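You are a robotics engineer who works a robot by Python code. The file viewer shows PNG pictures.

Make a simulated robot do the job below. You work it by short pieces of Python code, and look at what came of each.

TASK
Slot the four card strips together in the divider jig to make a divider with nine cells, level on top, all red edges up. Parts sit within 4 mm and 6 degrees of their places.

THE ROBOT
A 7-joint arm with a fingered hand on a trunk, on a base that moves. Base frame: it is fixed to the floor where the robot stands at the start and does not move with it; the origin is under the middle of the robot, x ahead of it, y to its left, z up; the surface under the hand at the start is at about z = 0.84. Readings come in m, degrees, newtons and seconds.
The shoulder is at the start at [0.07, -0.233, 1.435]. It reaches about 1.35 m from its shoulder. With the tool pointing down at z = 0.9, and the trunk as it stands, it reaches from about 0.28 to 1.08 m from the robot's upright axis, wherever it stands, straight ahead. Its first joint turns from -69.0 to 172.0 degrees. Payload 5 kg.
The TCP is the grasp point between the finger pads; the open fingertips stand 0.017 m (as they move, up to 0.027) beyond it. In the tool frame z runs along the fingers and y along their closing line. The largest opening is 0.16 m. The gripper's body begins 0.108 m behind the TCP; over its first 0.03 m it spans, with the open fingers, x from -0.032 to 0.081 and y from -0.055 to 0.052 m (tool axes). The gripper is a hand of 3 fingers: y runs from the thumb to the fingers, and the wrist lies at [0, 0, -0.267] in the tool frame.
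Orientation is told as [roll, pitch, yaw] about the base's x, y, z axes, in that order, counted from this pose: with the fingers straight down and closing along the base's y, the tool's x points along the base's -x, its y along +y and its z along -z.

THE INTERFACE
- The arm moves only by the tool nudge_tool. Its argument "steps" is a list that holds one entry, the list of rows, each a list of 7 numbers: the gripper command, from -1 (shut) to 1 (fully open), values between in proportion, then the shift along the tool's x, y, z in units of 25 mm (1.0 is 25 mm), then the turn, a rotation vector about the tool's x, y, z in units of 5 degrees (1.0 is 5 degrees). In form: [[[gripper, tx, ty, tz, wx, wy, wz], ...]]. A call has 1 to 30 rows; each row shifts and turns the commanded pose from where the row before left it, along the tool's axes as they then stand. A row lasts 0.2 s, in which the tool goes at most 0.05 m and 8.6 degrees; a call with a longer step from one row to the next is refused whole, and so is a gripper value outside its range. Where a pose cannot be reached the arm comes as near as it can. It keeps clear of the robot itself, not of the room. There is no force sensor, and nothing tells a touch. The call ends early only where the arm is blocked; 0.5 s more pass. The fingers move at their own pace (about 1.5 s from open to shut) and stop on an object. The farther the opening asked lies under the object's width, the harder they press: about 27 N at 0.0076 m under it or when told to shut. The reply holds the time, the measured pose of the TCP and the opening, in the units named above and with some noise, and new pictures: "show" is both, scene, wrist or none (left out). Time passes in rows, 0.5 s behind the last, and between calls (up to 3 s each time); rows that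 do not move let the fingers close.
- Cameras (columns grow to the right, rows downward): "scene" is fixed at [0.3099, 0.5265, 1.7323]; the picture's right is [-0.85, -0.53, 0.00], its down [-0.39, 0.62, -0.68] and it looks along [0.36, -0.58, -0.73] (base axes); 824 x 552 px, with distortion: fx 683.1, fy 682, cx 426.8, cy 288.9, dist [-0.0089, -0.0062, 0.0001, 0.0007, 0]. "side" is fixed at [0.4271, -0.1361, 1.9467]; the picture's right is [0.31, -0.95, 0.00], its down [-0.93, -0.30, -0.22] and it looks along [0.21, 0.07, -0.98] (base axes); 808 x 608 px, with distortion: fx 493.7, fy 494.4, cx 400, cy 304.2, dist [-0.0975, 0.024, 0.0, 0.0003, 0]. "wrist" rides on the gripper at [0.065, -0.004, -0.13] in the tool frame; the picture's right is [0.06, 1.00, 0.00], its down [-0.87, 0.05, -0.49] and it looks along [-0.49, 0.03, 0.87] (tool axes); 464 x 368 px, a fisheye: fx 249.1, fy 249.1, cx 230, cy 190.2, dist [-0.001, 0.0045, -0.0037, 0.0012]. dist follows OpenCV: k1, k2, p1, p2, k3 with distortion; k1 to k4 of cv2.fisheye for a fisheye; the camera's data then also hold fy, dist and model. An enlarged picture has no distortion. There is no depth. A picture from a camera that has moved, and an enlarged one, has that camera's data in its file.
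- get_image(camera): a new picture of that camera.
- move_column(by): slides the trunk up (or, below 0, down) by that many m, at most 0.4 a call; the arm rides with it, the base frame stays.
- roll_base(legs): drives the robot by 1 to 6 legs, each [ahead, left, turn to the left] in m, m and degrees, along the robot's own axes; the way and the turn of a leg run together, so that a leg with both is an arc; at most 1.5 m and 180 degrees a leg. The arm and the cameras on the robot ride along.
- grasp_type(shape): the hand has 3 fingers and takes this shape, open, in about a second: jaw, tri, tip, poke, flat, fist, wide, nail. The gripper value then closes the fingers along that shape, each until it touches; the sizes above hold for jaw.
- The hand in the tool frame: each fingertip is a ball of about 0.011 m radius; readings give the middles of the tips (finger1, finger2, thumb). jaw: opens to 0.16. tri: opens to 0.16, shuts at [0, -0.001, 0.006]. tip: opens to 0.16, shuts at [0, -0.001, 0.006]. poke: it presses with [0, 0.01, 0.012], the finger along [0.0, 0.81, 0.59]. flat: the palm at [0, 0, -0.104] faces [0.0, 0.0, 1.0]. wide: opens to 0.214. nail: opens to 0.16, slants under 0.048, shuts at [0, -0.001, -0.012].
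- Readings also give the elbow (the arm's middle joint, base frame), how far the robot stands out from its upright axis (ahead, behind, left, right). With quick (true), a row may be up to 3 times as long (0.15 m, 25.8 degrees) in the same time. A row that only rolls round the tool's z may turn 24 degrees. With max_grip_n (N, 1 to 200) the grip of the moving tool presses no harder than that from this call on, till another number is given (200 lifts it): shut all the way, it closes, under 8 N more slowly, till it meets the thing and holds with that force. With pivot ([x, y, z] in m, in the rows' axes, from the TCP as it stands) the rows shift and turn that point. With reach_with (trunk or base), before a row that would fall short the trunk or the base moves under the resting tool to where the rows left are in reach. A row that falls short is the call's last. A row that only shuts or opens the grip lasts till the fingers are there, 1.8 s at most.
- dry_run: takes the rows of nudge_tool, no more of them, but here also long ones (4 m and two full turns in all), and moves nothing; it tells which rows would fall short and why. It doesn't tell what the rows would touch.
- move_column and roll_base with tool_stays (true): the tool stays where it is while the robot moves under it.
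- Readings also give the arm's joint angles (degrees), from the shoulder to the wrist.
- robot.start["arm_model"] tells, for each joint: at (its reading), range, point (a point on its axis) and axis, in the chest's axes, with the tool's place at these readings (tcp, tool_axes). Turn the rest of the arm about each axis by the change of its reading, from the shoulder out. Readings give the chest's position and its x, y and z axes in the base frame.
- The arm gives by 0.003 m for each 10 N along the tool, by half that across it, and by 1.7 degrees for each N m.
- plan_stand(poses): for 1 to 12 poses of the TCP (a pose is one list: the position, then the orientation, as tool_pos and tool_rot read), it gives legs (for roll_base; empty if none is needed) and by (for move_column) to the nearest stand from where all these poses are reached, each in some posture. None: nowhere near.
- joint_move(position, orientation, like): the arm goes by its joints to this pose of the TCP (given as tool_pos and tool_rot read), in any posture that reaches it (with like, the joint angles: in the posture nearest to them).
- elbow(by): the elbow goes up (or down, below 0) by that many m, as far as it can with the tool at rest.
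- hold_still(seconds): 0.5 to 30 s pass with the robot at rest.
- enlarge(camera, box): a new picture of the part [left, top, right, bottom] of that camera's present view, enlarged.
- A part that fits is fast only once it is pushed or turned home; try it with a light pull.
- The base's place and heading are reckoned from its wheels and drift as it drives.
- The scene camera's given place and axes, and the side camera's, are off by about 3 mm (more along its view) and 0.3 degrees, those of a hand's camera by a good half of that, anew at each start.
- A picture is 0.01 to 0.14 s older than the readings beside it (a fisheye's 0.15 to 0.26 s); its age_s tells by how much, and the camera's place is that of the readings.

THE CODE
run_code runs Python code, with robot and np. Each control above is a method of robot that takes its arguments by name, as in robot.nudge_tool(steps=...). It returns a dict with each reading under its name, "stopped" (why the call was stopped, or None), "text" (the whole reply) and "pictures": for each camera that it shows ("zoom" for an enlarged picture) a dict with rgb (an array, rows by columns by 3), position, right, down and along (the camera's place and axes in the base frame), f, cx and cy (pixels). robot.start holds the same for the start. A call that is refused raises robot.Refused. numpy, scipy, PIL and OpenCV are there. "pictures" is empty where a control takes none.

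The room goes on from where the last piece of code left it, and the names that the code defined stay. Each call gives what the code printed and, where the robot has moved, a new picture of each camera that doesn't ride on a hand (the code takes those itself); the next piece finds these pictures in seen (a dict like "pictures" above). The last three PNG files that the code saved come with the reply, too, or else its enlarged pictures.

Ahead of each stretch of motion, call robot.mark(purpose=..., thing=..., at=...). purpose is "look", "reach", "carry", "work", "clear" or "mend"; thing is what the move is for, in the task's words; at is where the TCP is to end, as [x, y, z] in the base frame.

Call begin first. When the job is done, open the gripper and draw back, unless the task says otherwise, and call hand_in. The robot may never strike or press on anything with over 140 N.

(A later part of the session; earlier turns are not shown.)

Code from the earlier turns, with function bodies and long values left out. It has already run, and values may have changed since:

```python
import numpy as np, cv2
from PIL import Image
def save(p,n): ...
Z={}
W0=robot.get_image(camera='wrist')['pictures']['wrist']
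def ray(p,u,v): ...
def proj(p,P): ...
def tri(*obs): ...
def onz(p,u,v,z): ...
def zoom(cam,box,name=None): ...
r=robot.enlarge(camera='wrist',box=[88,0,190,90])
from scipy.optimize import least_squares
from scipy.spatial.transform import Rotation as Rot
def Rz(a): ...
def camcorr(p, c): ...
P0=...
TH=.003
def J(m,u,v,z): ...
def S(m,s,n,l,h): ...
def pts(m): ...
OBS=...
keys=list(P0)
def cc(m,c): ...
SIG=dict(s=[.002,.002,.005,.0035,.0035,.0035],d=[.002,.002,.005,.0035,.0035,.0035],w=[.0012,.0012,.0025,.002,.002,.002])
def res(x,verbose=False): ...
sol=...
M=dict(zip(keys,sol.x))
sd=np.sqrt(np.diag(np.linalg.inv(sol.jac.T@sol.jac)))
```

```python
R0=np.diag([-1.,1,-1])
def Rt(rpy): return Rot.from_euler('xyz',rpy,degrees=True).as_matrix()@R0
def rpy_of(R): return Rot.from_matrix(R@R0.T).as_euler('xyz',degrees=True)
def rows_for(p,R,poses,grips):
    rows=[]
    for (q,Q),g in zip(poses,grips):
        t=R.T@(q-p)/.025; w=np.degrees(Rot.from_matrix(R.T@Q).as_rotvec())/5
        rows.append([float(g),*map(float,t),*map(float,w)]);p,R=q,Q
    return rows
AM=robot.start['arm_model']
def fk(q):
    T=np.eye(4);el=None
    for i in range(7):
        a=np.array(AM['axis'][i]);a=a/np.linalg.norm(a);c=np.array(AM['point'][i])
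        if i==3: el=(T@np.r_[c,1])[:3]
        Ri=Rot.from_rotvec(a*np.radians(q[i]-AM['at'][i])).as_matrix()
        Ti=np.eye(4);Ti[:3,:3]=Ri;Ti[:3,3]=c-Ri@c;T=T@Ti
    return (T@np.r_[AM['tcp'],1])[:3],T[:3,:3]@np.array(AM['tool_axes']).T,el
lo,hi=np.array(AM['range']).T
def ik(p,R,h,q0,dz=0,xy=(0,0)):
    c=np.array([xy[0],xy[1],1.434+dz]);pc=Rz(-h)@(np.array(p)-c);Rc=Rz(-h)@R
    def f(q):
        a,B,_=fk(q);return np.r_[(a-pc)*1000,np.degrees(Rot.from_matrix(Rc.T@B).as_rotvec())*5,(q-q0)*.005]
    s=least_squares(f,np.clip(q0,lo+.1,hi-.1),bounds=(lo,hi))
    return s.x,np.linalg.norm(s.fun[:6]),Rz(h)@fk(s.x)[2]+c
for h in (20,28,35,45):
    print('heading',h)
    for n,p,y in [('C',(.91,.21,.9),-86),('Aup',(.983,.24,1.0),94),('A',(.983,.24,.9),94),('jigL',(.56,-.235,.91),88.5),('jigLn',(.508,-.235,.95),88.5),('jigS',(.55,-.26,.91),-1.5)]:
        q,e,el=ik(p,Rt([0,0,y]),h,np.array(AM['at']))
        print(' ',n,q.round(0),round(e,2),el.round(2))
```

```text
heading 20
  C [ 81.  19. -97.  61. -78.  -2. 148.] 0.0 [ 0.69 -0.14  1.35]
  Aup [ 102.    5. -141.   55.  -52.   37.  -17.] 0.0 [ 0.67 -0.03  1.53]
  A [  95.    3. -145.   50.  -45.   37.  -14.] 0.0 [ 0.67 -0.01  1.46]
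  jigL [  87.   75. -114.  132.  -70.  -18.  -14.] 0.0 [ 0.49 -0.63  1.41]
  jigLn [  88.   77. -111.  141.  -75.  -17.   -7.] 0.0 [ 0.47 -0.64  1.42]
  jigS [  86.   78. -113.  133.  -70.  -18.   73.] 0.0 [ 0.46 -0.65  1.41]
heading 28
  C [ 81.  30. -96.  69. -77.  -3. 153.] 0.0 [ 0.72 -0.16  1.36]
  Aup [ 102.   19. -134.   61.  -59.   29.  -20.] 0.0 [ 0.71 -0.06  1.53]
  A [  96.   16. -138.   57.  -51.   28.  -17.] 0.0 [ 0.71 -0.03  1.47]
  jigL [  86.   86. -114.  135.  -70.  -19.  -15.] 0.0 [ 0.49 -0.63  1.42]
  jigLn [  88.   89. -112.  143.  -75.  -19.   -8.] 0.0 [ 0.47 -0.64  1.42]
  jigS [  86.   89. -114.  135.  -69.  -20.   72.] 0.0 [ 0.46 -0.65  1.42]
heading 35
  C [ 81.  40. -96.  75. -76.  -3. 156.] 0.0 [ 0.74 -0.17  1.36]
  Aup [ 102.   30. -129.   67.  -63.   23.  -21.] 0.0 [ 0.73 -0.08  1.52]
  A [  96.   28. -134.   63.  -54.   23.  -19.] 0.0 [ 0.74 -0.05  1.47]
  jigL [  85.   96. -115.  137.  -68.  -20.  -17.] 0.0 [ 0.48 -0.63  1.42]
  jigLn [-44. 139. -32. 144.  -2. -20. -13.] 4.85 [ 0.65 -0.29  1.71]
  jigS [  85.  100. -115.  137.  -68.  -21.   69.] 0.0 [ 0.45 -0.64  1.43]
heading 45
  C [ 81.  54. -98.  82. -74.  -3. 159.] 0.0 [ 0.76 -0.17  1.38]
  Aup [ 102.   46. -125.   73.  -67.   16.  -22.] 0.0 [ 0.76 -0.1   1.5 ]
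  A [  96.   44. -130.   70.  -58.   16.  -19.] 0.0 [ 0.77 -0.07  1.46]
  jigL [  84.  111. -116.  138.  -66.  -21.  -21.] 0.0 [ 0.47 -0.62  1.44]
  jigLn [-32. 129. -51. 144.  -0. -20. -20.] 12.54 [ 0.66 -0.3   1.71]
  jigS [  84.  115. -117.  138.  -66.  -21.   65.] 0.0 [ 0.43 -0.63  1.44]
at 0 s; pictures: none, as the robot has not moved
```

```python
for h,xy,dz in [(20,(0,0),0),(16,(0,0),0),(15,(0,.05),0),(18,(0,.05),0),(20,(-.02,.06),0),(18,(0,.05),.04),(20,(0,0),.04)]:
    print('heading',h,xy,dz)
    for n,p,y in [('C',(.91,.21,.9),-86),('Cup',(.91,.21,1.),-86),('A',(.983,.24,.9),94),('jigLn',(.508,-.235,.975),88.5),('jigS',(.55,-.2,1.0),-1.5)]:
        q,e,el=ik(p,Rt([0,0,y]),h,np.array([88,50,-112,100,-70,0,100 if y<-50 else 0.]),dz,xy)
        print(' ',n,q.round(0),round(e,2),el.round(2))
```

```text
heading 20 (0, 0) 0
  C [  84.   18. -102.   62.  -75.    1.  150.] 0.0 [ 0.69 -0.14  1.37]
  Cup [  90.   20. -101.   66.  -80.    5.  153.] 0.0 [ 0.7  -0.15  1.43]
  A [  89.    6. -126.   44.  -63.   25.  -31.] 0.0 [ 0.68 -0.03  1.41]
  jigLn [  93.   78. -112.  142.  -77.  -14.   -5.] 0.0 [ 0.47 -0.65  1.43]
  jigS [  96.   72. -110.  139.  -79.   -9.   87.] 0.0 [ 0.51 -0.61  1.45]
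heading 16 (0, 0) 0
  C [  84.   12. -102.   58.  -75.    2.  148.] 0.0 [ 0.68 -0.13  1.37]
  Cup [  90.   14. -101.   62.  -80.    6.  151.] 0.0 [ 0.68 -0.14  1.43]
  A [  90.   -1. -132.   39.  -60.   32.  -29.] 0.0 [ 0.65 -0.01  1.41]
  jigLn [  93.   72. -112.  141.  -77.  -14.   -5.] 0.0 [ 0.47 -0.65  1.44]
  jigS [  96.   67. -110.  137.  -78.   -9.   87.] 0.0 [ 0.51 -0.61  1.45]
heading 15 (0, 0.05) 0
  C [  84.   16. -102.   62.  -75.    1.  148.] 0.0 [ 0.68 -0.13  1.37]
  Cup [  90.   18. -102.   67.  -80.    5.  151.] 0.0 [ 0.68 -0.14  1.43]
  A [  90.    4. -126.   44.  -63.   25.  -33.] 0.0 [ 0.67 -0.02  1.41]
  jigLn [  93.   78. -111.  140.  -77.  -13.  -13.] 0.0 [ 0.41 -0.64  1.43]
  jigS [  96.   72. -110.  137.  -79.   -9.   80.] 0.0 [ 0.46 -0.61  1.45]
heading 18 (0, 0.05) 0
  C [  84.   21. -102.   65.  -75.    1.  149.] 0.0 [ 0.69 -0.14  1.37]
  Cup [  90.   22. -102.   70.  -79.    5.  152.] 0.0 [ 0.69 -0.15  1.44]
  A [  90.    9. -123.   48.  -64.   22.  -32.] 0.0 [ 0.68 -0.03  1.41]
  jigLn [  92.   82. -111.  141.  -78.  -14.  -13.] 0.0 [ 0.41 -0.64  1.43]
  jigS [  96.   76. -109.  138.  -79.   -9.   80.] 0.0 [ 0.46 -0.61  1.44]
heading 20 (-0.02, 0.06) 0
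  C [  84.   23. -102.   64.  -74.    2.  148.] 0.0 [ 0.68 -0.13  1.37]
  Cup [  91.   25. -102.   68.  -79.    5.  150.] 0.0 [ 0.68 -0.14  1.44]
  A [  90.   11. -125.   46.  -63.   23.  -33.] 0.0 [ 0.67 -0.02  1.41]
  jigLn [  92.   86. -110.  139.  -78.  -13.  -17.] 0.0 [ 0.38 -0.63  1.43]
  jigS [  95.   80. -109.  136.  -80.   -9.   77.] 0.0 [ 0.43 -0.6   1.44]
heading 18 (0, 0.05) 0.04
  C [  81.   20. -102.   63.  -73.   -0.  148.] 0.0 [ 0.69 -0.13  1.39]
  Cup [  88.   22. -102.   68.  -77.    3.  151.] 0.0 [ 0.69 -0.15  1.45]
  A [  87.    8. -125.   45.  -61.   23.  -32.] 0.0 [ 0.68 -0.02  1.43]
  jigLn [  89.   81. -114.  138.  -73.  -18.  -16.] 0.0 [ 0.42 -0.63  1.46]
  jigS [  92.   75. -112.  136.  -76.  -13.   78.] 0.0 [ 0.46 -0.6   1.47]
heading 20 (0, 0) 0.04
  C [  81.   17. -102.   59.  -73.    0.  149.] 0.0 [ 0.69 -0.13  1.39]
  Cup [  88.   19. -102.   65.  -78.    3.  152.] 0.0 [ 0.7  -0.15  1.45]
  A [  87.    5. -129.   41.  -60.   27.  -30.] 0.0 [ 0.67 -0.02  1.42]
  jigLn [  89.   76. -115.  140.  -73.  -19.   -8.] 0.0 [ 0.48 -0.64  1.46]
  jigS [  92.   71. -112.  137.  -75.  -14.   85.] 0.0 [ 0.52 -0.61  1.47]
at 0 s; pictures: none, as the robot has not moved
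```

```python
st=robot.start
p0=np.array(st['tool_pos']);Q0=Rt(st['tool_rot'])
def emu(h,seq):
    poses=[(Rz(-h)@np.array(p),Rt([0,0,y-h])) for p,y in seq]
    return robot.dry_run(steps=[rows_for(p0,Q0,poses,[-.8]*len(poses))])['text']
print(emu(22,[((.91,.21,.98),-86),((.91,.21,.9),-86),((.91,.21,1.0),-86),((.7,0,1.),0),((.508,-.235,.965),88.5),((.508,-.235,.905),88.5),((.508,-.235,.965),88.5),((.983,.24,.97),94),((.983,.24,.9),94),((.983,.24,1.),94),((.56,-.235,.97),88.5),((.56,-.235,.905),88.5)]))
print(emu(22,[((.877,.19,.98),94),((.877,.19,.9),94),((.877,.19,1.0),94),((.55,-.19,.99),-1.5),((.55,-.19,.905),-1.5),((.55,-.19,.99),-1.5),((.95,.16,.98),-86),((.95,.16,.9),-86),((.95,.16,1.),-86),((.55,-.26,.99),-1.5),((.55,-.26,.905),-1.5)]))
```

```text
every row is in reach
fingertips at the last pose, as now bent (base frame): [[0.342, -0.405, 0.9], [0.354, -0.377, 0.899], [0.515, -0.463, 0.902]]
every row is in reach
fingertips at the last pose, as now bent (base frame): [[0.434, -0.358, 0.899], [0.462, -0.37, 0.899], [0.375, -0.531, 0.902]]
at 0 s; pictures: scene, side
```

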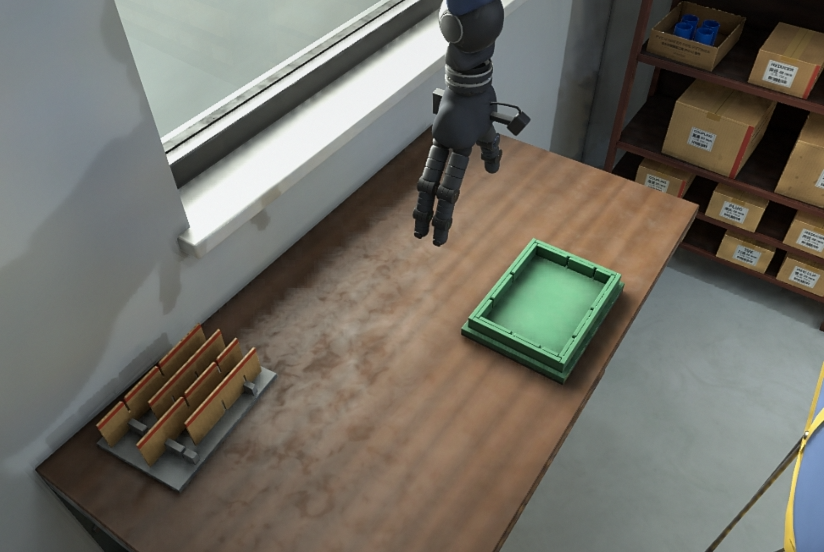

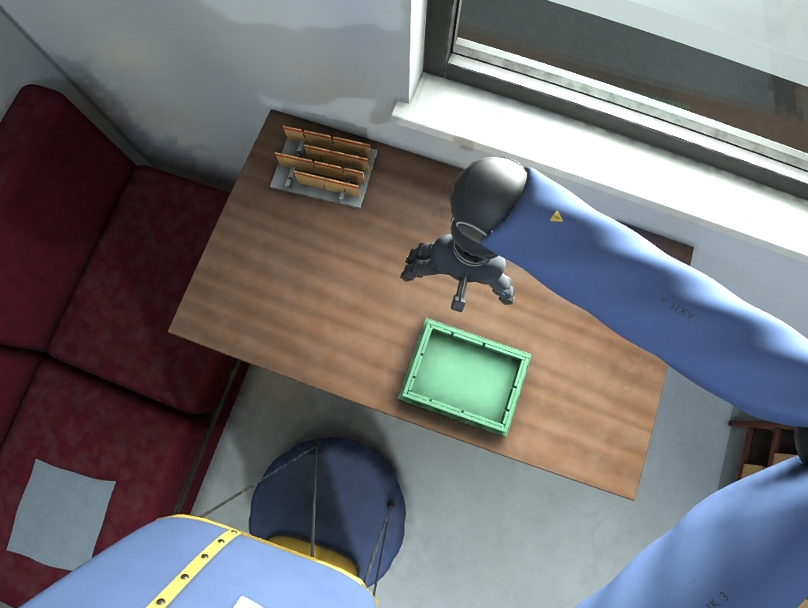

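```python
robot.mark(purpose='reach',thing='first long card strip',at=[0.912,0.208,0.90])
r=robot.roll_base(legs=[[0,0,22]])
print(r['text'])
LAST=r
```

```text
t: 1.7
tool_pos: [0.6856, 0.104, 1.1072]
tool_rot: [0.1, 0.0, 22.2]
width: 0.1601
shape: jaw
fingertips: [[0.0147, 0.0902, 0.0066], [-0.0149, 0.0896, 0.0057], [-0.0002, -0.092, 0.0048]]
joint angles: [100.5, 38.9, -99.6, 116.4, -83.9, 5.9, 77.1]
elbow: [0.6983, -0.3155, 1.5146]
trunk travel left (down, up): [-0.825, 0.115]
robot x, y, heading: [0.003, -0.0029, 22.3]
stands out: [0.729, 0.28, 0.28, 0.648]
chest position: [0.0072, -0.0034, 1.434]
chest axes: [[0.925, 0.3799, -0.0043], [-0.3799, 0.925, 0.0042], [0.0055, -0.0022, 1.0]]
at 2 s; pictures: scene, side
```

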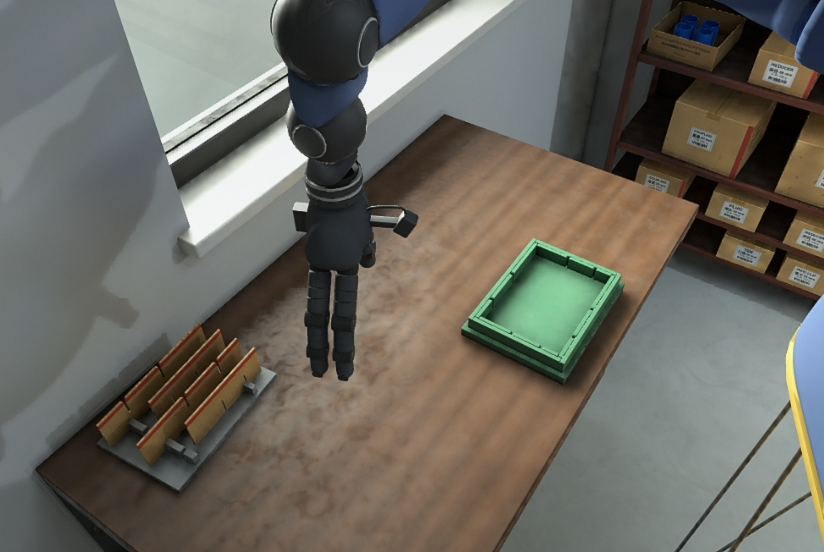

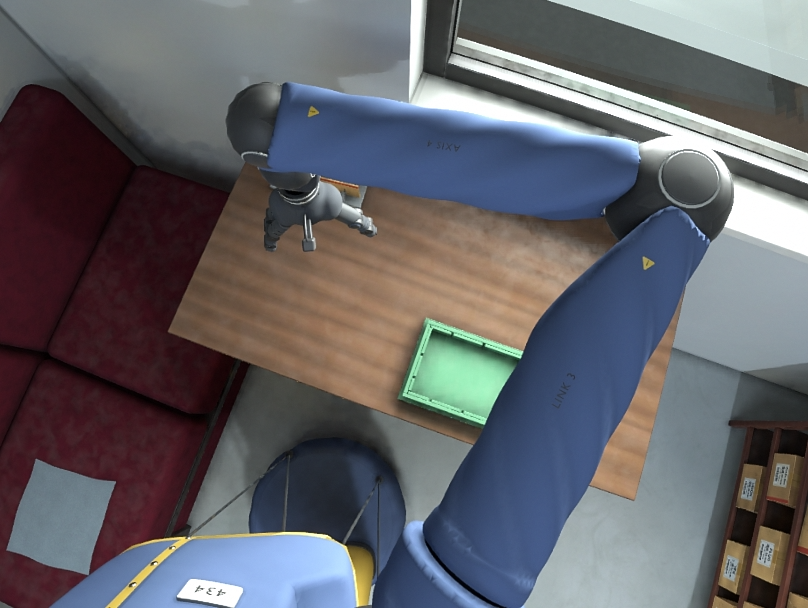

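```python
W1=robot.get_image(camera='wrist')['pictures']['wrist'];save(W1,'w1.png')
uv=proj(W1,[pts(M)[k] for k in ['A+','A-','D+','D-','D+b','D-b']]);print(uv)
b=[uv[:,0].min()-8,uv[:,1].min()-8,uv[:,0].max()+8,uv[:,1].max()+8]
zoom('wrist',b,'w_r0')
def meas(r): return np.array(r['tool_pos']),Rt(r['tool_rot'])
CMD=meas(LAST)
def G(w): return -1+2*w/.16
def smooth(s): return s*s*(3-2*s)
def path(way,vmax=.036,wmax=7.5,nmin=3,start=None):
    # way: list of (position, rpy); a smooth curve through them, eased at both ends
    from scipy.interpolate import PchipInterpolator
    p,R=start or CMD
    e0=rpy_of(R);P=[p]+[np.array(w[0],float) for w in way];E=[e0]+[np.array(w[1],float) for w in way]
    X=np.c_[np.array(P),np.array(E)]
    d=[max(np.linalg.norm(X[i+1,:3]-X[i,:3])/vmax,np.linalg.norm(X[i+1,3:]-X[i,3:])/wmax,1e-3) for i in range(len(way))]
    T=np.r_[0,np.cumsum(d)];f=PchipInterpolator(T,X)
    n=max(nmin,int(np.ceil(T[-1])))
    while True:
        k=min(3,n//2);w=np.ones(n)
        for i in range(k): w[i]=w[-1-i]=(i+1)/(k+1)
        Y=f(np.r_[0,np.cumsum(w)]/w.sum()*T[-1])
        if np.linalg.norm(np.diff(Y[:,:3],axis=0),axis=1).max()<=min(vmax*1.15,.049) and np.linalg.norm(np.diff(Y[:,3:],axis=0),axis=1).max()<=min(wmax*1.12,8.5): break
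        n+=1
    return [(y[:3],Rt(y[3:])) for y in Y[1:]]
def run(poses,g,show='none',**kw):
    global CMD,LAST
    gs=g if hasattr(g,'__len__') else [g]*len(poses)
    for i in range(0,len(poses),30):
        rows=rows_for(*CMD,poses[i:i+30],gs[i:i+30])
        a=dict(kw)
        if show!='none' and i+30>=len(poses): a['show']=show
        LAST=robot.nudge_tool(steps=[rows],**a)
        CMD=poses[i:i+30][-1]
        if LAST['stopped']: print('STOPPED',LAST['stopped']);break
    rep();return LAST
def rep(r=None):
    r=r or LAST
    print('t',r['t'],'pos',r['tool_pos'],'rot',r['tool_rot'],'w',r['width'],'| cmd',CMD[0],rpy_of(CMD[1]).round(2))
    print(' tips',r['fingertips'],'q',r['joint angles'],'chest',r['chest position'])
def dry(poses): return robot.dry_run(steps=[rows_for(*CMD,poses[:30],[0]*len(poses[:30]))])['text']
gC=S(M,'C',0,-.013,M['H']);print(gC)
ps=path([([gC[0]-.03,gC[1]-.012,.99],[0,0,-72]),([gC[0],gC[1],.948],[0,0,M['Cyaw']-90])])
print(len(ps),dry(ps))
```

```text
[[267.3598 289.5364]
 [167.8716 262.9938]
 [264.899  248.2612]
 [181.6541 221.4287]
 [261.7774 227.8363]
 [186.8657 202.1481]]
[0.9123 0.2076 0.9075]
16 every row is in reach
fingertips at the last pose, as now bent (base frame): [[1.0, 0.232, 0.942], [1.002, 0.202, 0.942], [0.819, 0.204, 0.943]]
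at 2 s; pictures: scene, side, w1.png, w_r0.png
```

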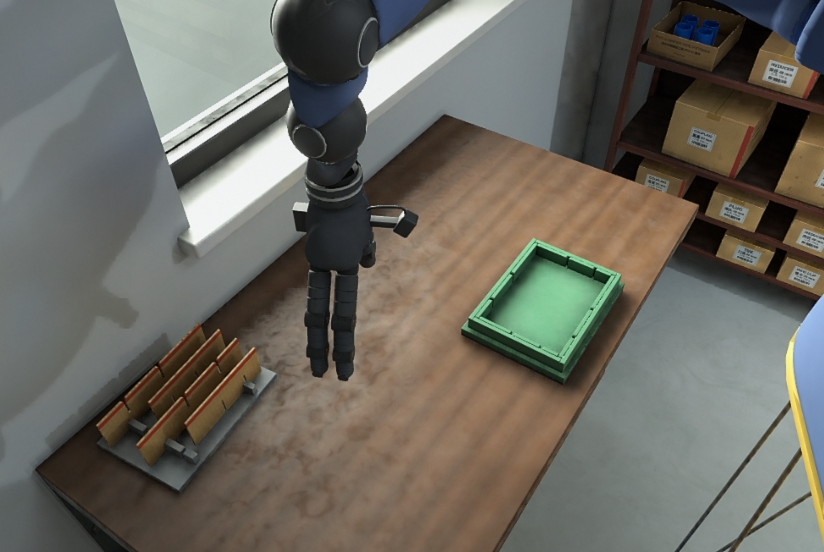

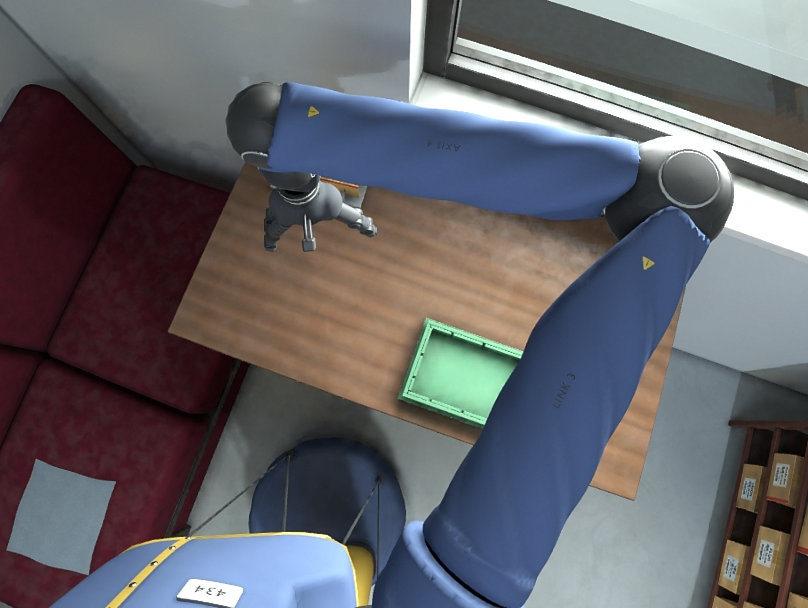

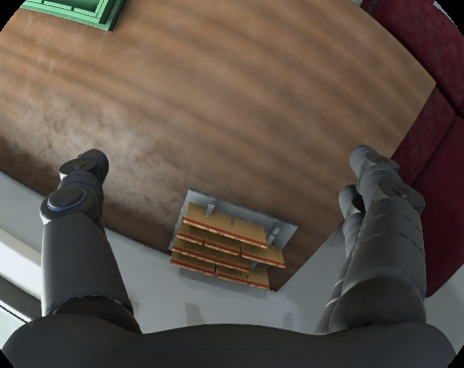

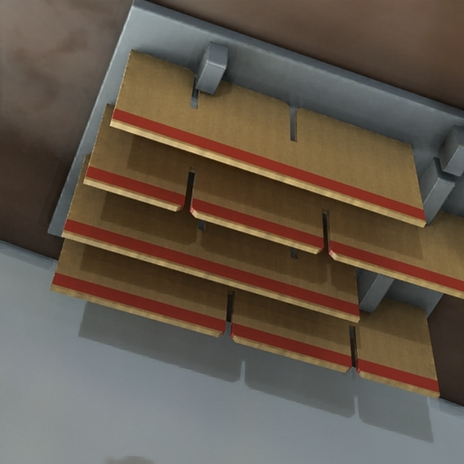

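```python
zoom('wrist',[20,0,130,45],'w_j3')
o=pts(M)
for im,ks in [('w_r0',['A-','A+','B-','B+','C-','D-','D+','D-b','D+b','D1','D2']),('w_j3',['FL','bFL','hFl','hFr'])]:
    c=camcorr(Z[im],cc(M,'w'))
    for k in ks: print(im,k,proj(c,o[k])[0].round(1))
robot.mark(purpose='reach',thing='first long card strip',at=[0.912,0.208,0.902])
gs=np.clip(np.linspace(1,-1.9,len(ps)),G(.013),1)
r=run(ps,gs,show='wrist')
save(r['pictures']['wrist'],'w2.png')
```

```text
w_r0 A- [ 40.1 287.4]
w_r0 A+ [430.5 395.5]
w_r0 B- [ 51.5 232.7]
w_r0 B+ [349.8 319.8]
w_r0 C- [ 73.5 179.5]
w_r0 D- [ 99.9 121. ]
w_r0 D+ [415.8 224. ]
w_r0 D-b [120.9  47.8]
w_r0 D+b [402.5 144.5]
w_r0 D1 [285.6 138.9]
w_r0 D2 [184.5 104.9]
w_j3 FL [394.6 342.5]
w_j3 bFL [416.1 363.1]
w_j3 hFl [326.6 291.8]
w_j3 hFr [230.7 235.2]
t 5.8 pos [0.9107, 0.2098, 0.9474] rot [-0.3, 0.2, -86.1] w 0.0145 | cmd [0.9123 0.2076 0.948 ] [  0.     0.   -86.24]
 tips [[0.0149, 0.0175, 0.0063], [-0.0145, 0.0167, 0.0058], [0.0004, -0.0191, 0.0049]] q [93.9, 21.5, -113.9, 71.4, -69.7, 10.4, 159.5] chest [0.0093, -0.0016, 1.429]
at 6 s; pictures: scene, side, w_j3.png, w2.png
```

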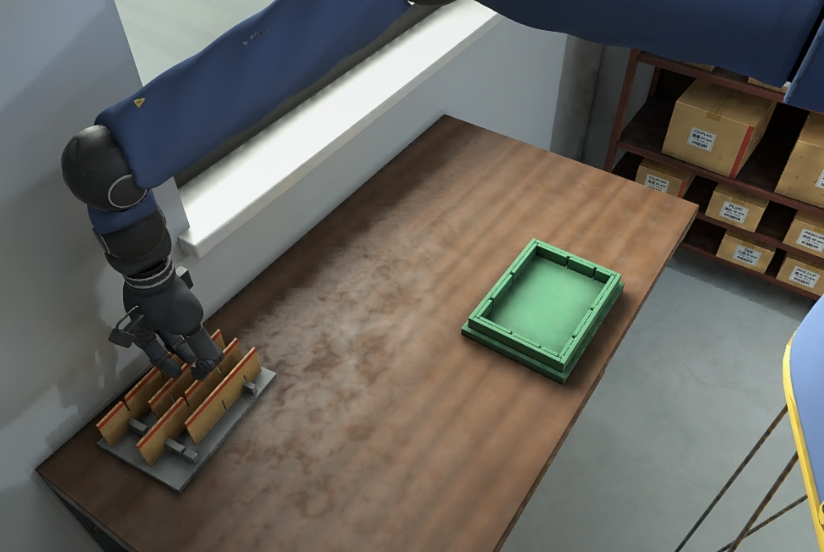

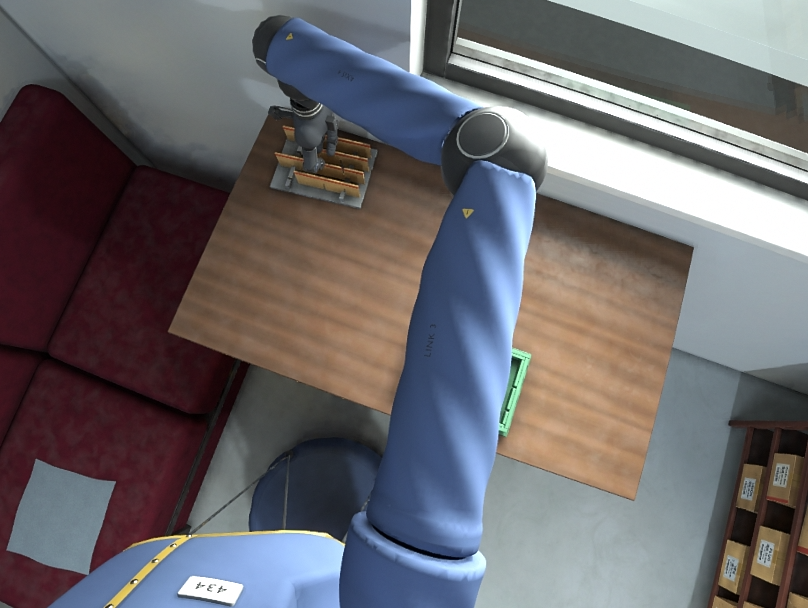

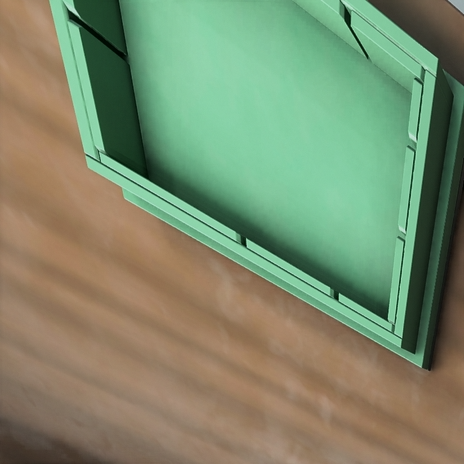

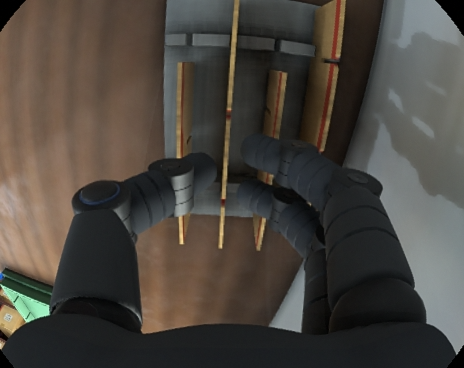

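```python
zoom('wrist',[160,0,340,130],'w_r1')
zoom('wrist',[160,120,300,260],'w_r2')
zoom('scene',[100,290,260,410],'s_h1')
for k in ['w_r1','w_r2']: print({a:b for a,b in Z[k].items() if a!='rgb'})
```

```text
{'position': array([0.9029, 0.2747, 1.0795]), 'right': array([ 0.9916,  0.1292, -0.0067]), 'down': array([ 0.1159, -0.864 ,  0.4901]), 'along': array([ 0.0575, -0.4867, -0.8716]), 'f': 477.2, 'cx': 173.9, 'cy': 541.4, 'age_s': 0.239}
{'position': array([0.9029, 0.2747, 1.0795]), 'right': array([ 0.9916,  0.1292, -0.0067]), 'down': array([ 0.1159, -0.864 ,  0.4901]), 'along': array([ 0.0575, -0.4867, -0.8716]), 'f': 781.9, 'cx': 231.8, 'cy': 232.6, 'age_s': 0.239}
at 6 s; pictures: w_r1.png, w_r2.png, s_h1.png
```

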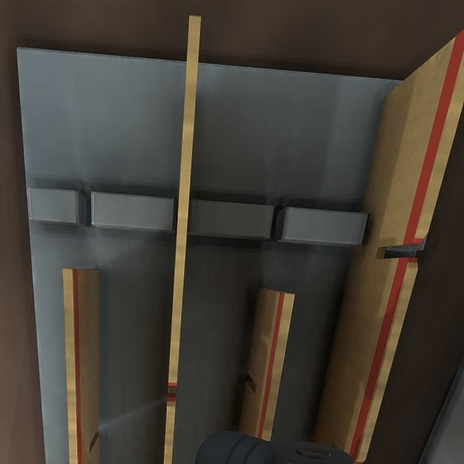

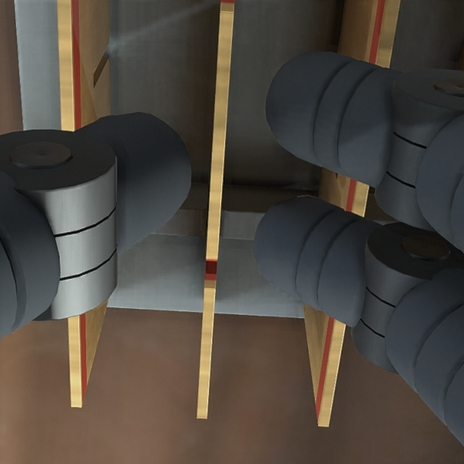

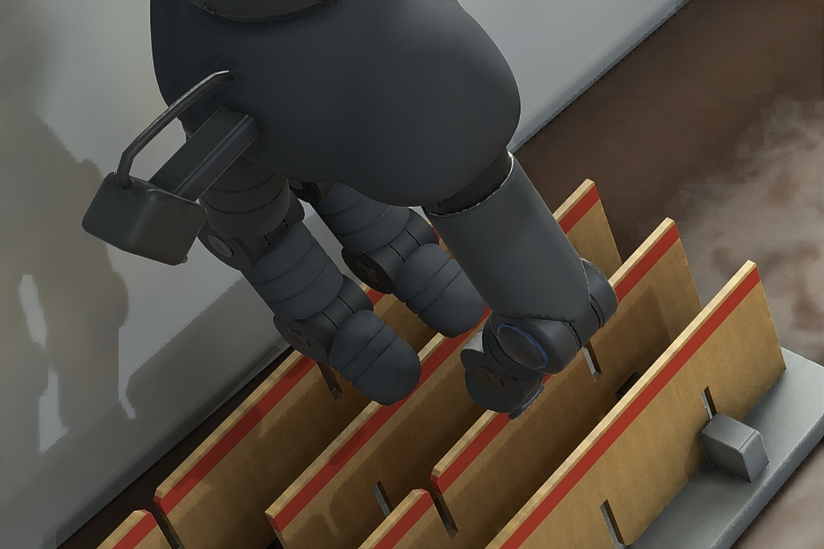

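```python
p,R=meas(LAST)
def totool(cam,p,R):
    q=dict(cam);q['position']=R.T@(cam['position']-p)
    for k in ('right','down','along'): q[k]=R.T@cam[k]
    return q
wt=totool(Z['w_r2'],p,R);print({k:wt[k] for k in ('position','right','down','along')})
def onx(c,u,v,x):
    o,d=ray(c,u,v);return o+d*(x-o[0])/d[0]
for x in (.010,.012,.013):
    print(x,'f1 cap',onx(wt,452,89,.0148+x),'f2 cap',onx(wt,425,247,-.0146+x),'thumb cap',onx(wt,41,153,x))
print(proj(wt,LAST['fingertips']))
OBS+=[('A-','v_r0',52,288),('A+','v_r0',439,395),('B-','v_r0',63,234),('B+','v_r0',359,319),('C-','v_r0',84,181),('D-','v_r0',111,124),('D+','v_r0',426,224),('D-b','v_r0',131,50),('D+b','v_r0',412,145),('D1','v_r0',293.5,140),('D2','v_r0',194.5,107),
 ('FL','v_j3',414,352),('bFL','v_j3',429,370),('FR','v_j3',87,167),('NL','v_j3',438,59),('hFl','v_j3',334,301),('hFr','v_j3',241,245),
 ('C+','v_r1',195,16),('D+','v_r1',68,269),('B+','v_r1',289,294),('D-','v_r2',76.5,407),('C-','v_r2',202,418),('B-','v_r2',323.5,426),('A+b','v_r1',386,94),('A1','v_r1',384,252)]
for k in ['r0','j3','r1','r2']: Z['v_'+k]=Z['w_'+k]
P0=dict(M);P0.update(ox=0.,oy=0.,oa=0.);keys=list(P0)
def odo(c,m):
    # reported frame -> model frame
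    Q=Rz(m['oa']);q=dict(c);q['position']=Q@c['position']+[m['ox'],m['oy'],0]
    for k in ('right','down','along'): q[k]=Q@c[k]
    return q
GR={'v_r0':0,'v_j3':0,'v_r1':1,'v_r2':1,'w_j1':2,'w_j2':2}
for g in set(GR.values()):
    for i in range(6): P0[f'n{g}_{i}']=0.
keys=list(P0)
def camof(m,im):
    c=im[0]
    if c in 'sd': return camcorr(Z[im],cc(m,c))
    q=camcorr(Z[im],cc(m,'w')+cc(m,f'n{GR[im]}_'))
    return odo(q,m) if c=='v' else q
def res(x,verbose=False):
    m=dict(zip(keys,x));o=pts(m);r=[];cams={}
    for n,im,u,v in OBS:
        if im not in cams: cams[im]=camof(m,im)
        e=proj(cams[im],o[n])[0]-[u,v];r+=list(e/1.5)
        if verbose and np.hypot(*e)>2.5: print(n,im,e)
    for c in 'sdw': r+=list(cc(m,c)/SIG[c])
    for g in set(GR.values()): r+=list(cc(m,f'n{g}_')/([.0004]*3+[.0015]*3))
    r+=[(m[s+'lean'])/3 for s in 'ABCD']+[m['ox']/.004,m['oy']/.004,m['oa']/.5]
    return np.array(r)
def fit(P0):
    sol=least_squares(res,[P0[k] for k in keys],x_scale=[1 if ('yaw' in k or 'lean' in k or k=='oa') else .01 for k in keys],loss='soft_l1')
    M=dict(zip(keys,sol.x));res(sol.x,True)
    sd=np.sqrt(np.diag(np.linalg.inv(sol.jac.T@sol.jac)))
    print(', '.join(f'{k}={M[k]:.4f}({s:.4f})' for k,s in zip(keys,sd) if k[0]!='n'));return M
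M=fit(P0)
def torep(P,m=None):
    m=m or M;return Rz(-m['oa'])@(np.array(P)-[m['ox'],m['oy'],0])
o=pts(M)
for k in ['A+','A-','B+','B-','C+','C-','D+','D-','C+b','C-b']: print(k,R.T@(torep(o[k])-p))
```

```text
{'position': array([ 0.0657, -0.0041, -0.1319]), 'right': array([0.0614, 0.9981, 0.0017]), 'down': array([-0.8682,  0.0543, -0.4934]), 'along': array([-0.4925,  0.0288,  0.8697])}
0.01 f1 cap [ 0.0248  0.0348 -0.0073] f2 cap [-0.0046  0.0354 -0.0091] thumb cap [ 0.01   -0.0334 -0.0096]
0.012 f1 cap [ 0.0268  0.0329 -0.0134] f2 cap [-0.0026  0.0342 -0.0126] thumb cap [ 0.012  -0.0323 -0.0139]
0.013 f1 cap [ 0.0278  0.032  -0.0164] f2 cap [-0.0016  0.0337 -0.0143] thumb cap [ 0.013  -0.0318 -0.0161]
[[331.6829 110.0276]
 [310.1753 246.6319]
 [134.2667 172.5832]]
FR d_j4 [0.1812 2.7735]
bNL d_j1 [-1.3167 -2.2407]
iFR w_j1 [3.3414 2.2644]
gLn d_j1 [-0.3105  3.9665]
fRn w_j1 [2.374  1.7351]
hNl d_j1 [-2.7853  0.487 ]
D-b s_r2 [ 0.0208 -4.0899]
B-b d_r2 [ 0.7564 -5.2007]
A-b d_r2 [-1.5769 -1.9929]
A2 s_r1 [2.6004 0.7378]
C2 d_r2 [1.3461 3.2798]
C2 s_r2 [2.7588 2.7608]
D1 d_r2 [-0.7828  2.5833]
FL v_j3 [-12.8363  -3.59  ]
bFL v_j3 [-7.244  -1.8028]
A1 v_r1 [-8.4708  0.9174]
jx=0.5486(0.0012), jy=-0.2452(0.0011), jyaw=-1.5496(0.1137), zt=0.8858(0.0020), zf=0.8621(0.0021), hu=0.0859(0.0003), hv=0.1156(0.0004), tw=0.0079(0.0002), tl=0.0057(0.0002), gn=-0.0416(0.0002), gf=0.0102(0.0001), gl=0.0574(0.0003), gr=-0.0141(0.0002), bm=0.0079(0.0001), Ll=0.2143(0.0008), Ls=0.1548(0.0006), H=0.0587(0.0006), zb=0.8513(0.0021), sd=0.0299(0.0004), Ax=0.9785(0.0016), Ay=0.2274(0.0019), Ayaw=3.7581(0.1706), Alean=1.3737(0.4829), Bx=0.9451(0.0016), By=0.1910(0.0018), Byaw=3.6059(0.1741), Blean=0.3613(0.6272), Cx=0.9068(0.0015), Cy=0.2191(0.0018), Cyaw=3.7153(0.1463), Clean=1.3223(0.4244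), Dx=0.8736(0.0014), Dy=0.1888(0.0017), Dyaw=3.1322(0.1686), Dlean=1.1205(0.3995), s0=0.0011(0.0017), s1=-0.0007(0.0017), s2=-0.0018(0.0037), s3=0.0021(0.0014), s4=0.0006(0.0015), s5=0.0036(0.0018), d0=-0.0010(0.0016), d1=0.0008(0.0018), d2=0.0057(0.0035), d3=-0.0026(0.0017), d4=0.0002(0.0015), d5=0.0011(0.0020), w0=0.0011(0.0008), w1=-0.0002(0.0010), w2=-0.0008(0.0017), w3=-0.0026(0.0021), w4=0.0010(0.0018), w5=-0.0003(0.0017), ox=-0.0006(0.0012), oy=-0.0026(0.0021), oa=-0.1887(0.1415)
A+ [0.1258 0.0707 0.0375]
A- [-0.0885  0.0708  0.0368]
B+ [0.0619 0.0341 0.0375]
B- [-0.0929  0.0338  0.0369]
C+ [ 0.1222 -0.0014  0.0379]
C- [-0.0922 -0.0014  0.0371]
D+ [ 0.0643 -0.036   0.0379]
D- [-0.0905 -0.0375  0.0373]
C+b [ 0.122  -0.0025  0.0965]
C-b [-0.0924 -0.0025  0.0958]
at 6 s; pictures: none, as the robot has not moved
```

```python
OBS=[o_ for o_ in OBS if (o_[0],o_[1]) not in [('FL','v_j3'),('bFL','v_j3'),('A1','v_r1')]]
M=fit(M)
def tomod(P,m=None):
    m=m or M;return Rz(m['oa'])@np.array(P)+[m['ox'],m['oy'],0]
def overlay(im,cam,name,circ=(),segs=(),crop=None,k=1):
    a=im.copy()
    x0,y0=0,0
    if crop: x0,y0,x1,y1=crop;a=a[y0:y1,x0:x1]
    if k!=1: a=cv2.resize(a,None,fx=k,fy=k,interpolation=cv2.INTER_CUBIC)
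    a=np.ascontiguousarray(a)
    def px(P): 
        u=(proj(cam,P)[0]-[x0,y0]+.5)*k-.5;return tuple(int(round(c*16)) for c in u)
    for P,r in circ:
        d=(P-cam['position'])@cam['along'];cv2.circle(a,px(P),int(16*k*r*cam['f']/d),(255,255,0),1,cv2.LINE_AA,4)
    for s in segs: cv2.line(a,px(s[0]),px(s[1]),s[2] if len(s)>2 else (0,0,255),1,cv2.LINE_AA,4)
    Image.fromarray(a).save(name)
o=pts(M)
tips=[tomod(p+R@np.array(t)) for t in [[.015,.0172,.006],[-.015,.0172,.006],[0,-.019,.005]]]
overlay(Z['s_h1']['rgb'],camof(M,'s_h1'),'ov1.png',[(t,.011) for t in tips],[(o[s+'+'],o[s+'-']) for s in 'ABCD'],crop=(250,220,650,480),k=2)
overlay(Z['v_r2']['rgb'],camof(M,'v_r2'),'ov2.png',[(t,.011) for t in tips],[(o[s+'+'],o[s+'-']) for s in 'BCD'],k=2)
for k in ['B+','B-','C+','C-','D+','D-','C+b','C-b']: print(k,R.T@(torep(o[k])-p))
```

```text
FR d_j4 [0.118  2.8223]
bFL s_j2 [ 0.1769 -2.541 ]
bNL d_j1 [-1.1819 -2.3372]
iFR w_j1 [3.2971 2.2991]
gLn d_j1 [-0.2927  3.9817]
fRn w_j1 [2.4193 1.7884]
hNl d_j1 [-2.6782  0.5522]
D-b s_r2 [ 0.0464 -4.1079]
B-b d_r2 [ 0.6572 -4.9681]
A1 d_r1 [0.4173 2.7998]
A1 s_r1 [2.6271 0.1739]
A2 s_r1 [2.7638 0.8502]
C2 d_r2 [1.135  3.3011]
C2 s_r2 [2.6619 3.0083]
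D1 d_r2 [-0.8287  2.414 ]
jx=0.5485(0.0012), jy=-0.2453(0.0011), jyaw=-1.5465(0.1128), zt=0.8854(0.0020), zf=0.8618(0.0021), hu=0.0859(0.0003), hv=0.1157(0.0004), tw=0.0079(0.0002), tl=0.0058(0.0002), gn=-0.0416(0.0002), gf=0.0102(0.0001), gl=0.0574(0.0003), gr=-0.0141(0.0002), bm=0.0079(0.0001), Ll=0.2145(0.0008), Ls=0.1549(0.0006), H=0.0586(0.0006), zb=0.8509(0.0020), sd=0.0299(0.0004), Ax=0.9787(0.0016), Ay=0.2276(0.0019), Ayaw=3.7583(0.1654), Alean=1.3866(0.4735), Bx=0.9451(0.0015), By=0.1912(0.0018), Byaw=3.6074(0.1720), Blean=0.4670(0.6221), Cx=0.9069(0.0014), Cy=0.2193(0.0018), Cyaw=3.7160(0.1462), Clean=1.3862(0.4268), Dx=0.8736(0.0014), Dy=0.1890(0.0017), Dyaw=3.1330(0.1685), Dlean=1.1756(0.4010), s0=0.0010(0.0017), s1=-0.0006(0.0017), s2=-0.0022(0.0037), s3=0.0020(0.0014), s4=0.0007(0.0015), s5=0.0034(0.0018), d0=-0.0008(0.0016), d1=0.0008(0.0018), d2=0.0055(0.0035), d3=-0.0027(0.0017), d4=0.0001(0.0015), d5=0.0010(0.0020), w0=0.0011(0.0008), w1=-0.0001(0.0009), w2=-0.0005(0.0017), w3=-0.0018(0.0020), w4=0.0010(0.0018), w5=-0.0003(0.0017), ox=-0.0005(0.0012), oy=-0.0020(0.0021), oa=-0.2024(0.1407)
B+ [0.0618 0.034  0.0379]
B- [-0.0931  0.0338  0.0374]
C+ [ 0.1221 -0.0015  0.0383]
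C- [-0.0924 -0.0015  0.0376]
D+ [ 0.0641 -0.0361  0.0383]
D- [-0.0908 -0.0376  0.0378]
C+b [ 0.1219 -0.0027  0.097 ]
C-b [-0.0926 -0.0026  0.0962]
at 6 s; pictures: ov1.png, ov2.png
```

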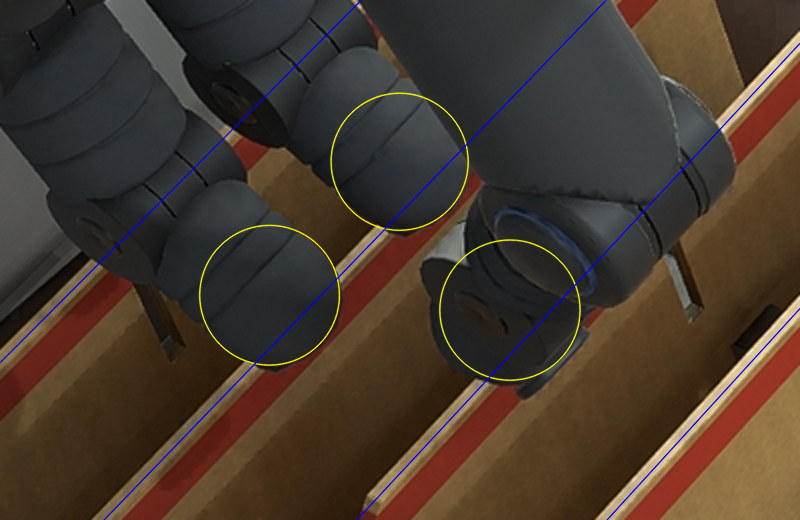

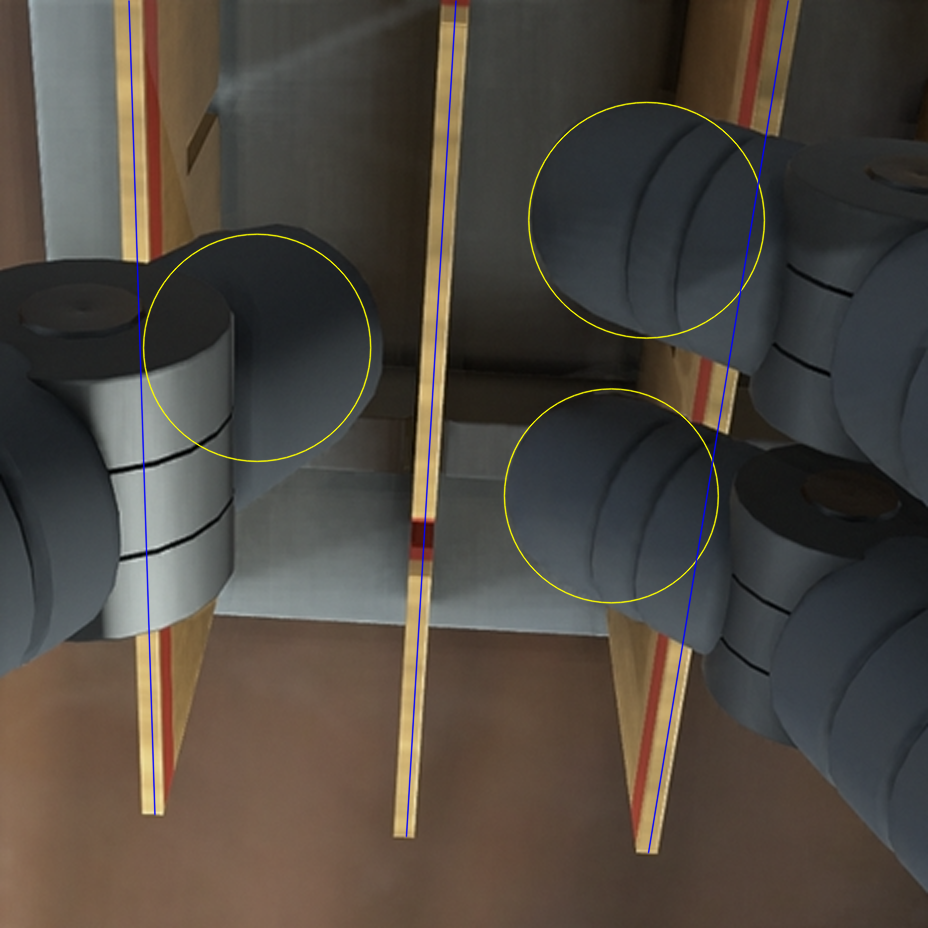

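```python
wm=totool(LAST['pictures']['wrist'],*meas(LAST));print({k:wm[k] for k in ('position','right','down','along')})
wm0=totool(robot.start['pictures']['wrist'],*meas(robot.start));print({k:wm0[k] for k in ('position','right','down','along')})
CMD=meas(LAST)
tgt=p+R@np.array([0.002,-0.001,0.0365])
ps=path([(tgt,rpy_of(R))],vmax=.008)
r=run(ps,G(.009),show='wrist')
zoom('wrist',[160,120,300,260],'v_c1')
zoom('scene',[130,335,250,420],'s_c1')
```

```text
{'position': array([ 0.0657, -0.0041, -0.1319]), 'right': array([0.0614, 0.9981, 0.0017]), 'down': array([-0.8682,  0.0543, -0.4934]), 'along': array([-0.4925,  0.0288,  0.8697])}
{'position': array([ 0.0653, -0.0039, -0.1308]), 'right': array([0.0627, 0.9981, 0.0033]), 'down': array([-0.8701,  0.0563, -0.4897]), 'along': array([-0.4889,  0.0279,  0.8718])}
t 7.3 pos [0.9102, 0.213, 0.9115] rot [-0.4, 0.0, -86.1] w 0.0091 | cmd [0.9094 0.2118 0.9109] [ -0.3   0.2 -86.1]
 tips [[0.0149, 0.015, 0.0055], [-0.0147, 0.0144, 0.0059], [0.0005, -0.0173, 0.005]] q [91.3, 20.8, -113.9, 69.9, -68.3, 9.0, 158.9] chest [0.0094, -0.0015, 1.429]
at 7 s; pictures: scene, side, v_c1.png, s_c1.png
```

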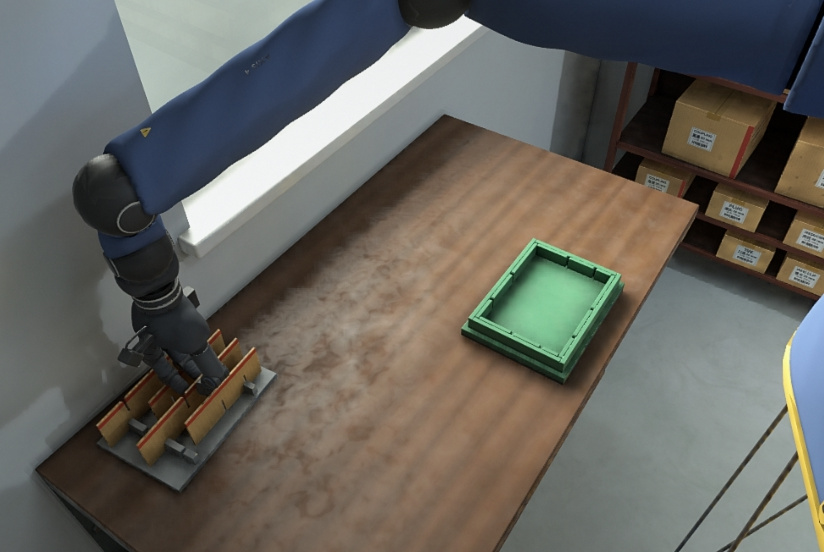

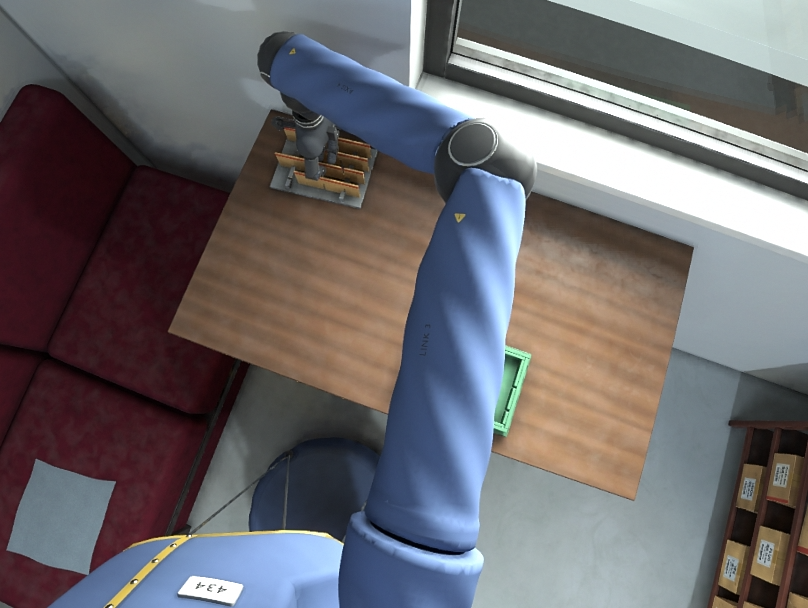

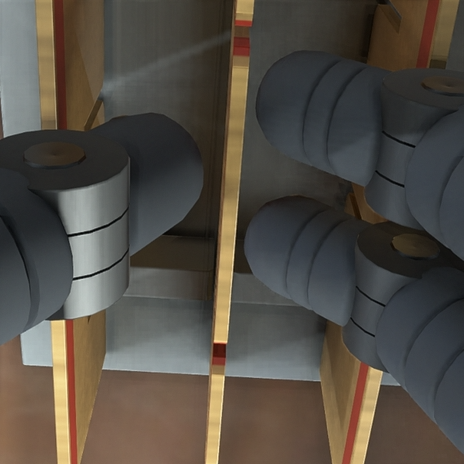

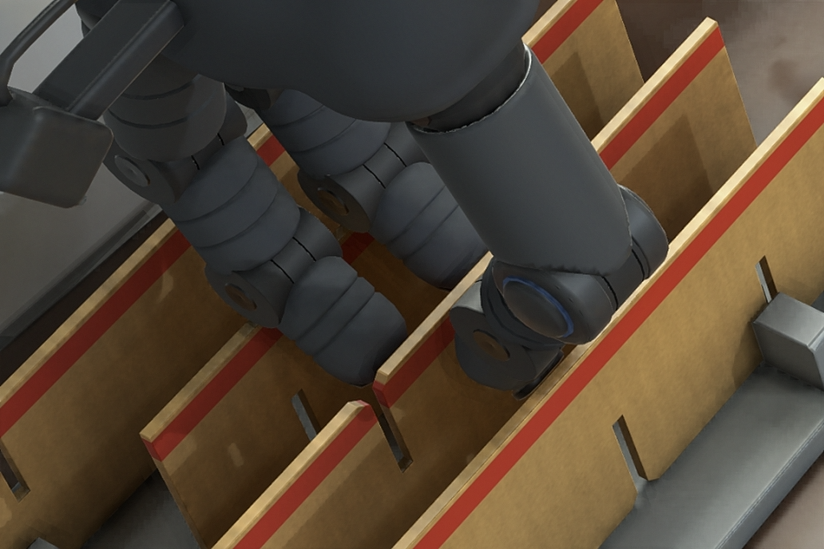

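```python
def campose(c):
    A=np.stack([c['right'],c['down'],c['along']],1);U,_,Vt=np.linalg.svd(A);return np.array(c['position']),U@Vt
HIST=[(meas(robot.start),campose(robot.start['pictures']['wrist'])),((p,R),campose(Z['v_r2'])),(meas(LAST),campose(LAST['pictures']['wrist']))]
for (a,A),(c,C) in HIST: print(A.T@(c-a),Rot.from_matrix(A.T@C).as_euler('xyz',degrees=True))
print(campose(Z['v_c1'])[0],campose(LAST['pictures']['wrist'])[0])
MP=np.mean([A.T@(c-a) for (a,A),(c,C) in HIST],0);MR=Rot.from_matrix([A.T@C for (a,A),(c,C) in HIST]).mean().as_matrix()
def toolfrom(cam):
    c,C=campose(cam);A=C@MR.T;return c-A@MP,A
p,R=toolfrom(Z['v_c1']);print(p,rpy_of(R))
GR['v_c1']=1
tips=[tomod(p+R@np.array(t)) for t in [[.015,.0147,.006],[-.015,.0147,.006],[0,-.0173,.005]]]
o=pts(M)
overlay(Z['s_c1']['rgb'],camof(M,'s_c1'),'ov1.png',[(t,.011) for t in tips],[(o[s+'+'],o[s+'-']) for s in 'ABCD'],crop=(200,170,650,470),k=2)
for k in ['B+','B-','C+','C-','D+','D-','C+b','C-b']: print(k,R.T@(torep(o[k])-p))
```

```text
[ 0.0653 -0.0039 -0.1308] [-29.3215  -0.1884  86.4043]
[ 0.0657 -0.0041 -0.1319] [-29.564   -0.0976  86.4779]
[ 0.0662 -0.0054 -0.1327] [-29.4485   0.0457  86.3294]
[0.9012 0.2787 1.0442] [0.9012 0.2787 1.0442]
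[0.9096 0.2134 0.9124] [ -0.2742   0.0045 -86.0255]
B+ [0.0582 0.0348 0.0027]
B- [-0.0967  0.0343  0.0027]
C+ [ 0.1185 -0.0007  0.0029]
C- [-0.096  -0.0009  0.0029]
D+ [ 0.0606 -0.0354  0.0031]
D- [-0.0942 -0.0371  0.0031]
C+b [ 0.1185 -0.0019  0.0615]
C-b [-0.096  -0.0021  0.0615]
at 7 s; pictures: ov1.png
```

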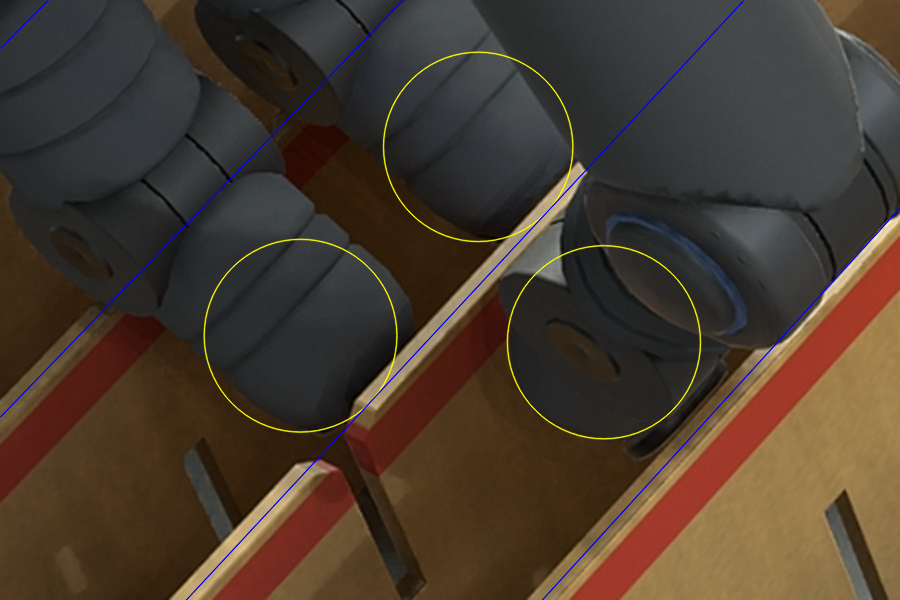

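```python
cs,cw=camof(M,'s_c1'),camof(M,'v_c1')
for n,a,b in [('f1',(239,296),(441,86)),('f2',(334,201),(414,245)),('th',(491,345),(54,155))]:
    X,e=tri((cs,*a),(cw,*b));print(n,R.T@(torep(X)-p),e,'above top',X[2]-o['C+'][2])
print(proj(cw,[S(M,'C',0,.0141,M['H']),S(M,'C',0,-.0574,M['H'])]))
zoom('side',[285,135,345,185],'d_c1')
```

```text
f1 [ 0.0256  0.0331 -0.01  ] [np.float64(0.9), np.float64(0.9)] above top 0.0127242789951586
f2 [-0.0074  0.0361 -0.0046] [np.float64(0.8), np.float64(0.8)] above top 0.007322528659521654
th [ 0.0111 -0.0293 -0.014 ] [np.float64(0.8), np.float64(0.8)] above top 0.01699247577461438
[[231.798   56.0017]
 [210.6309 372.814 ]]
at 7 s; pictures: d_c1.png
```

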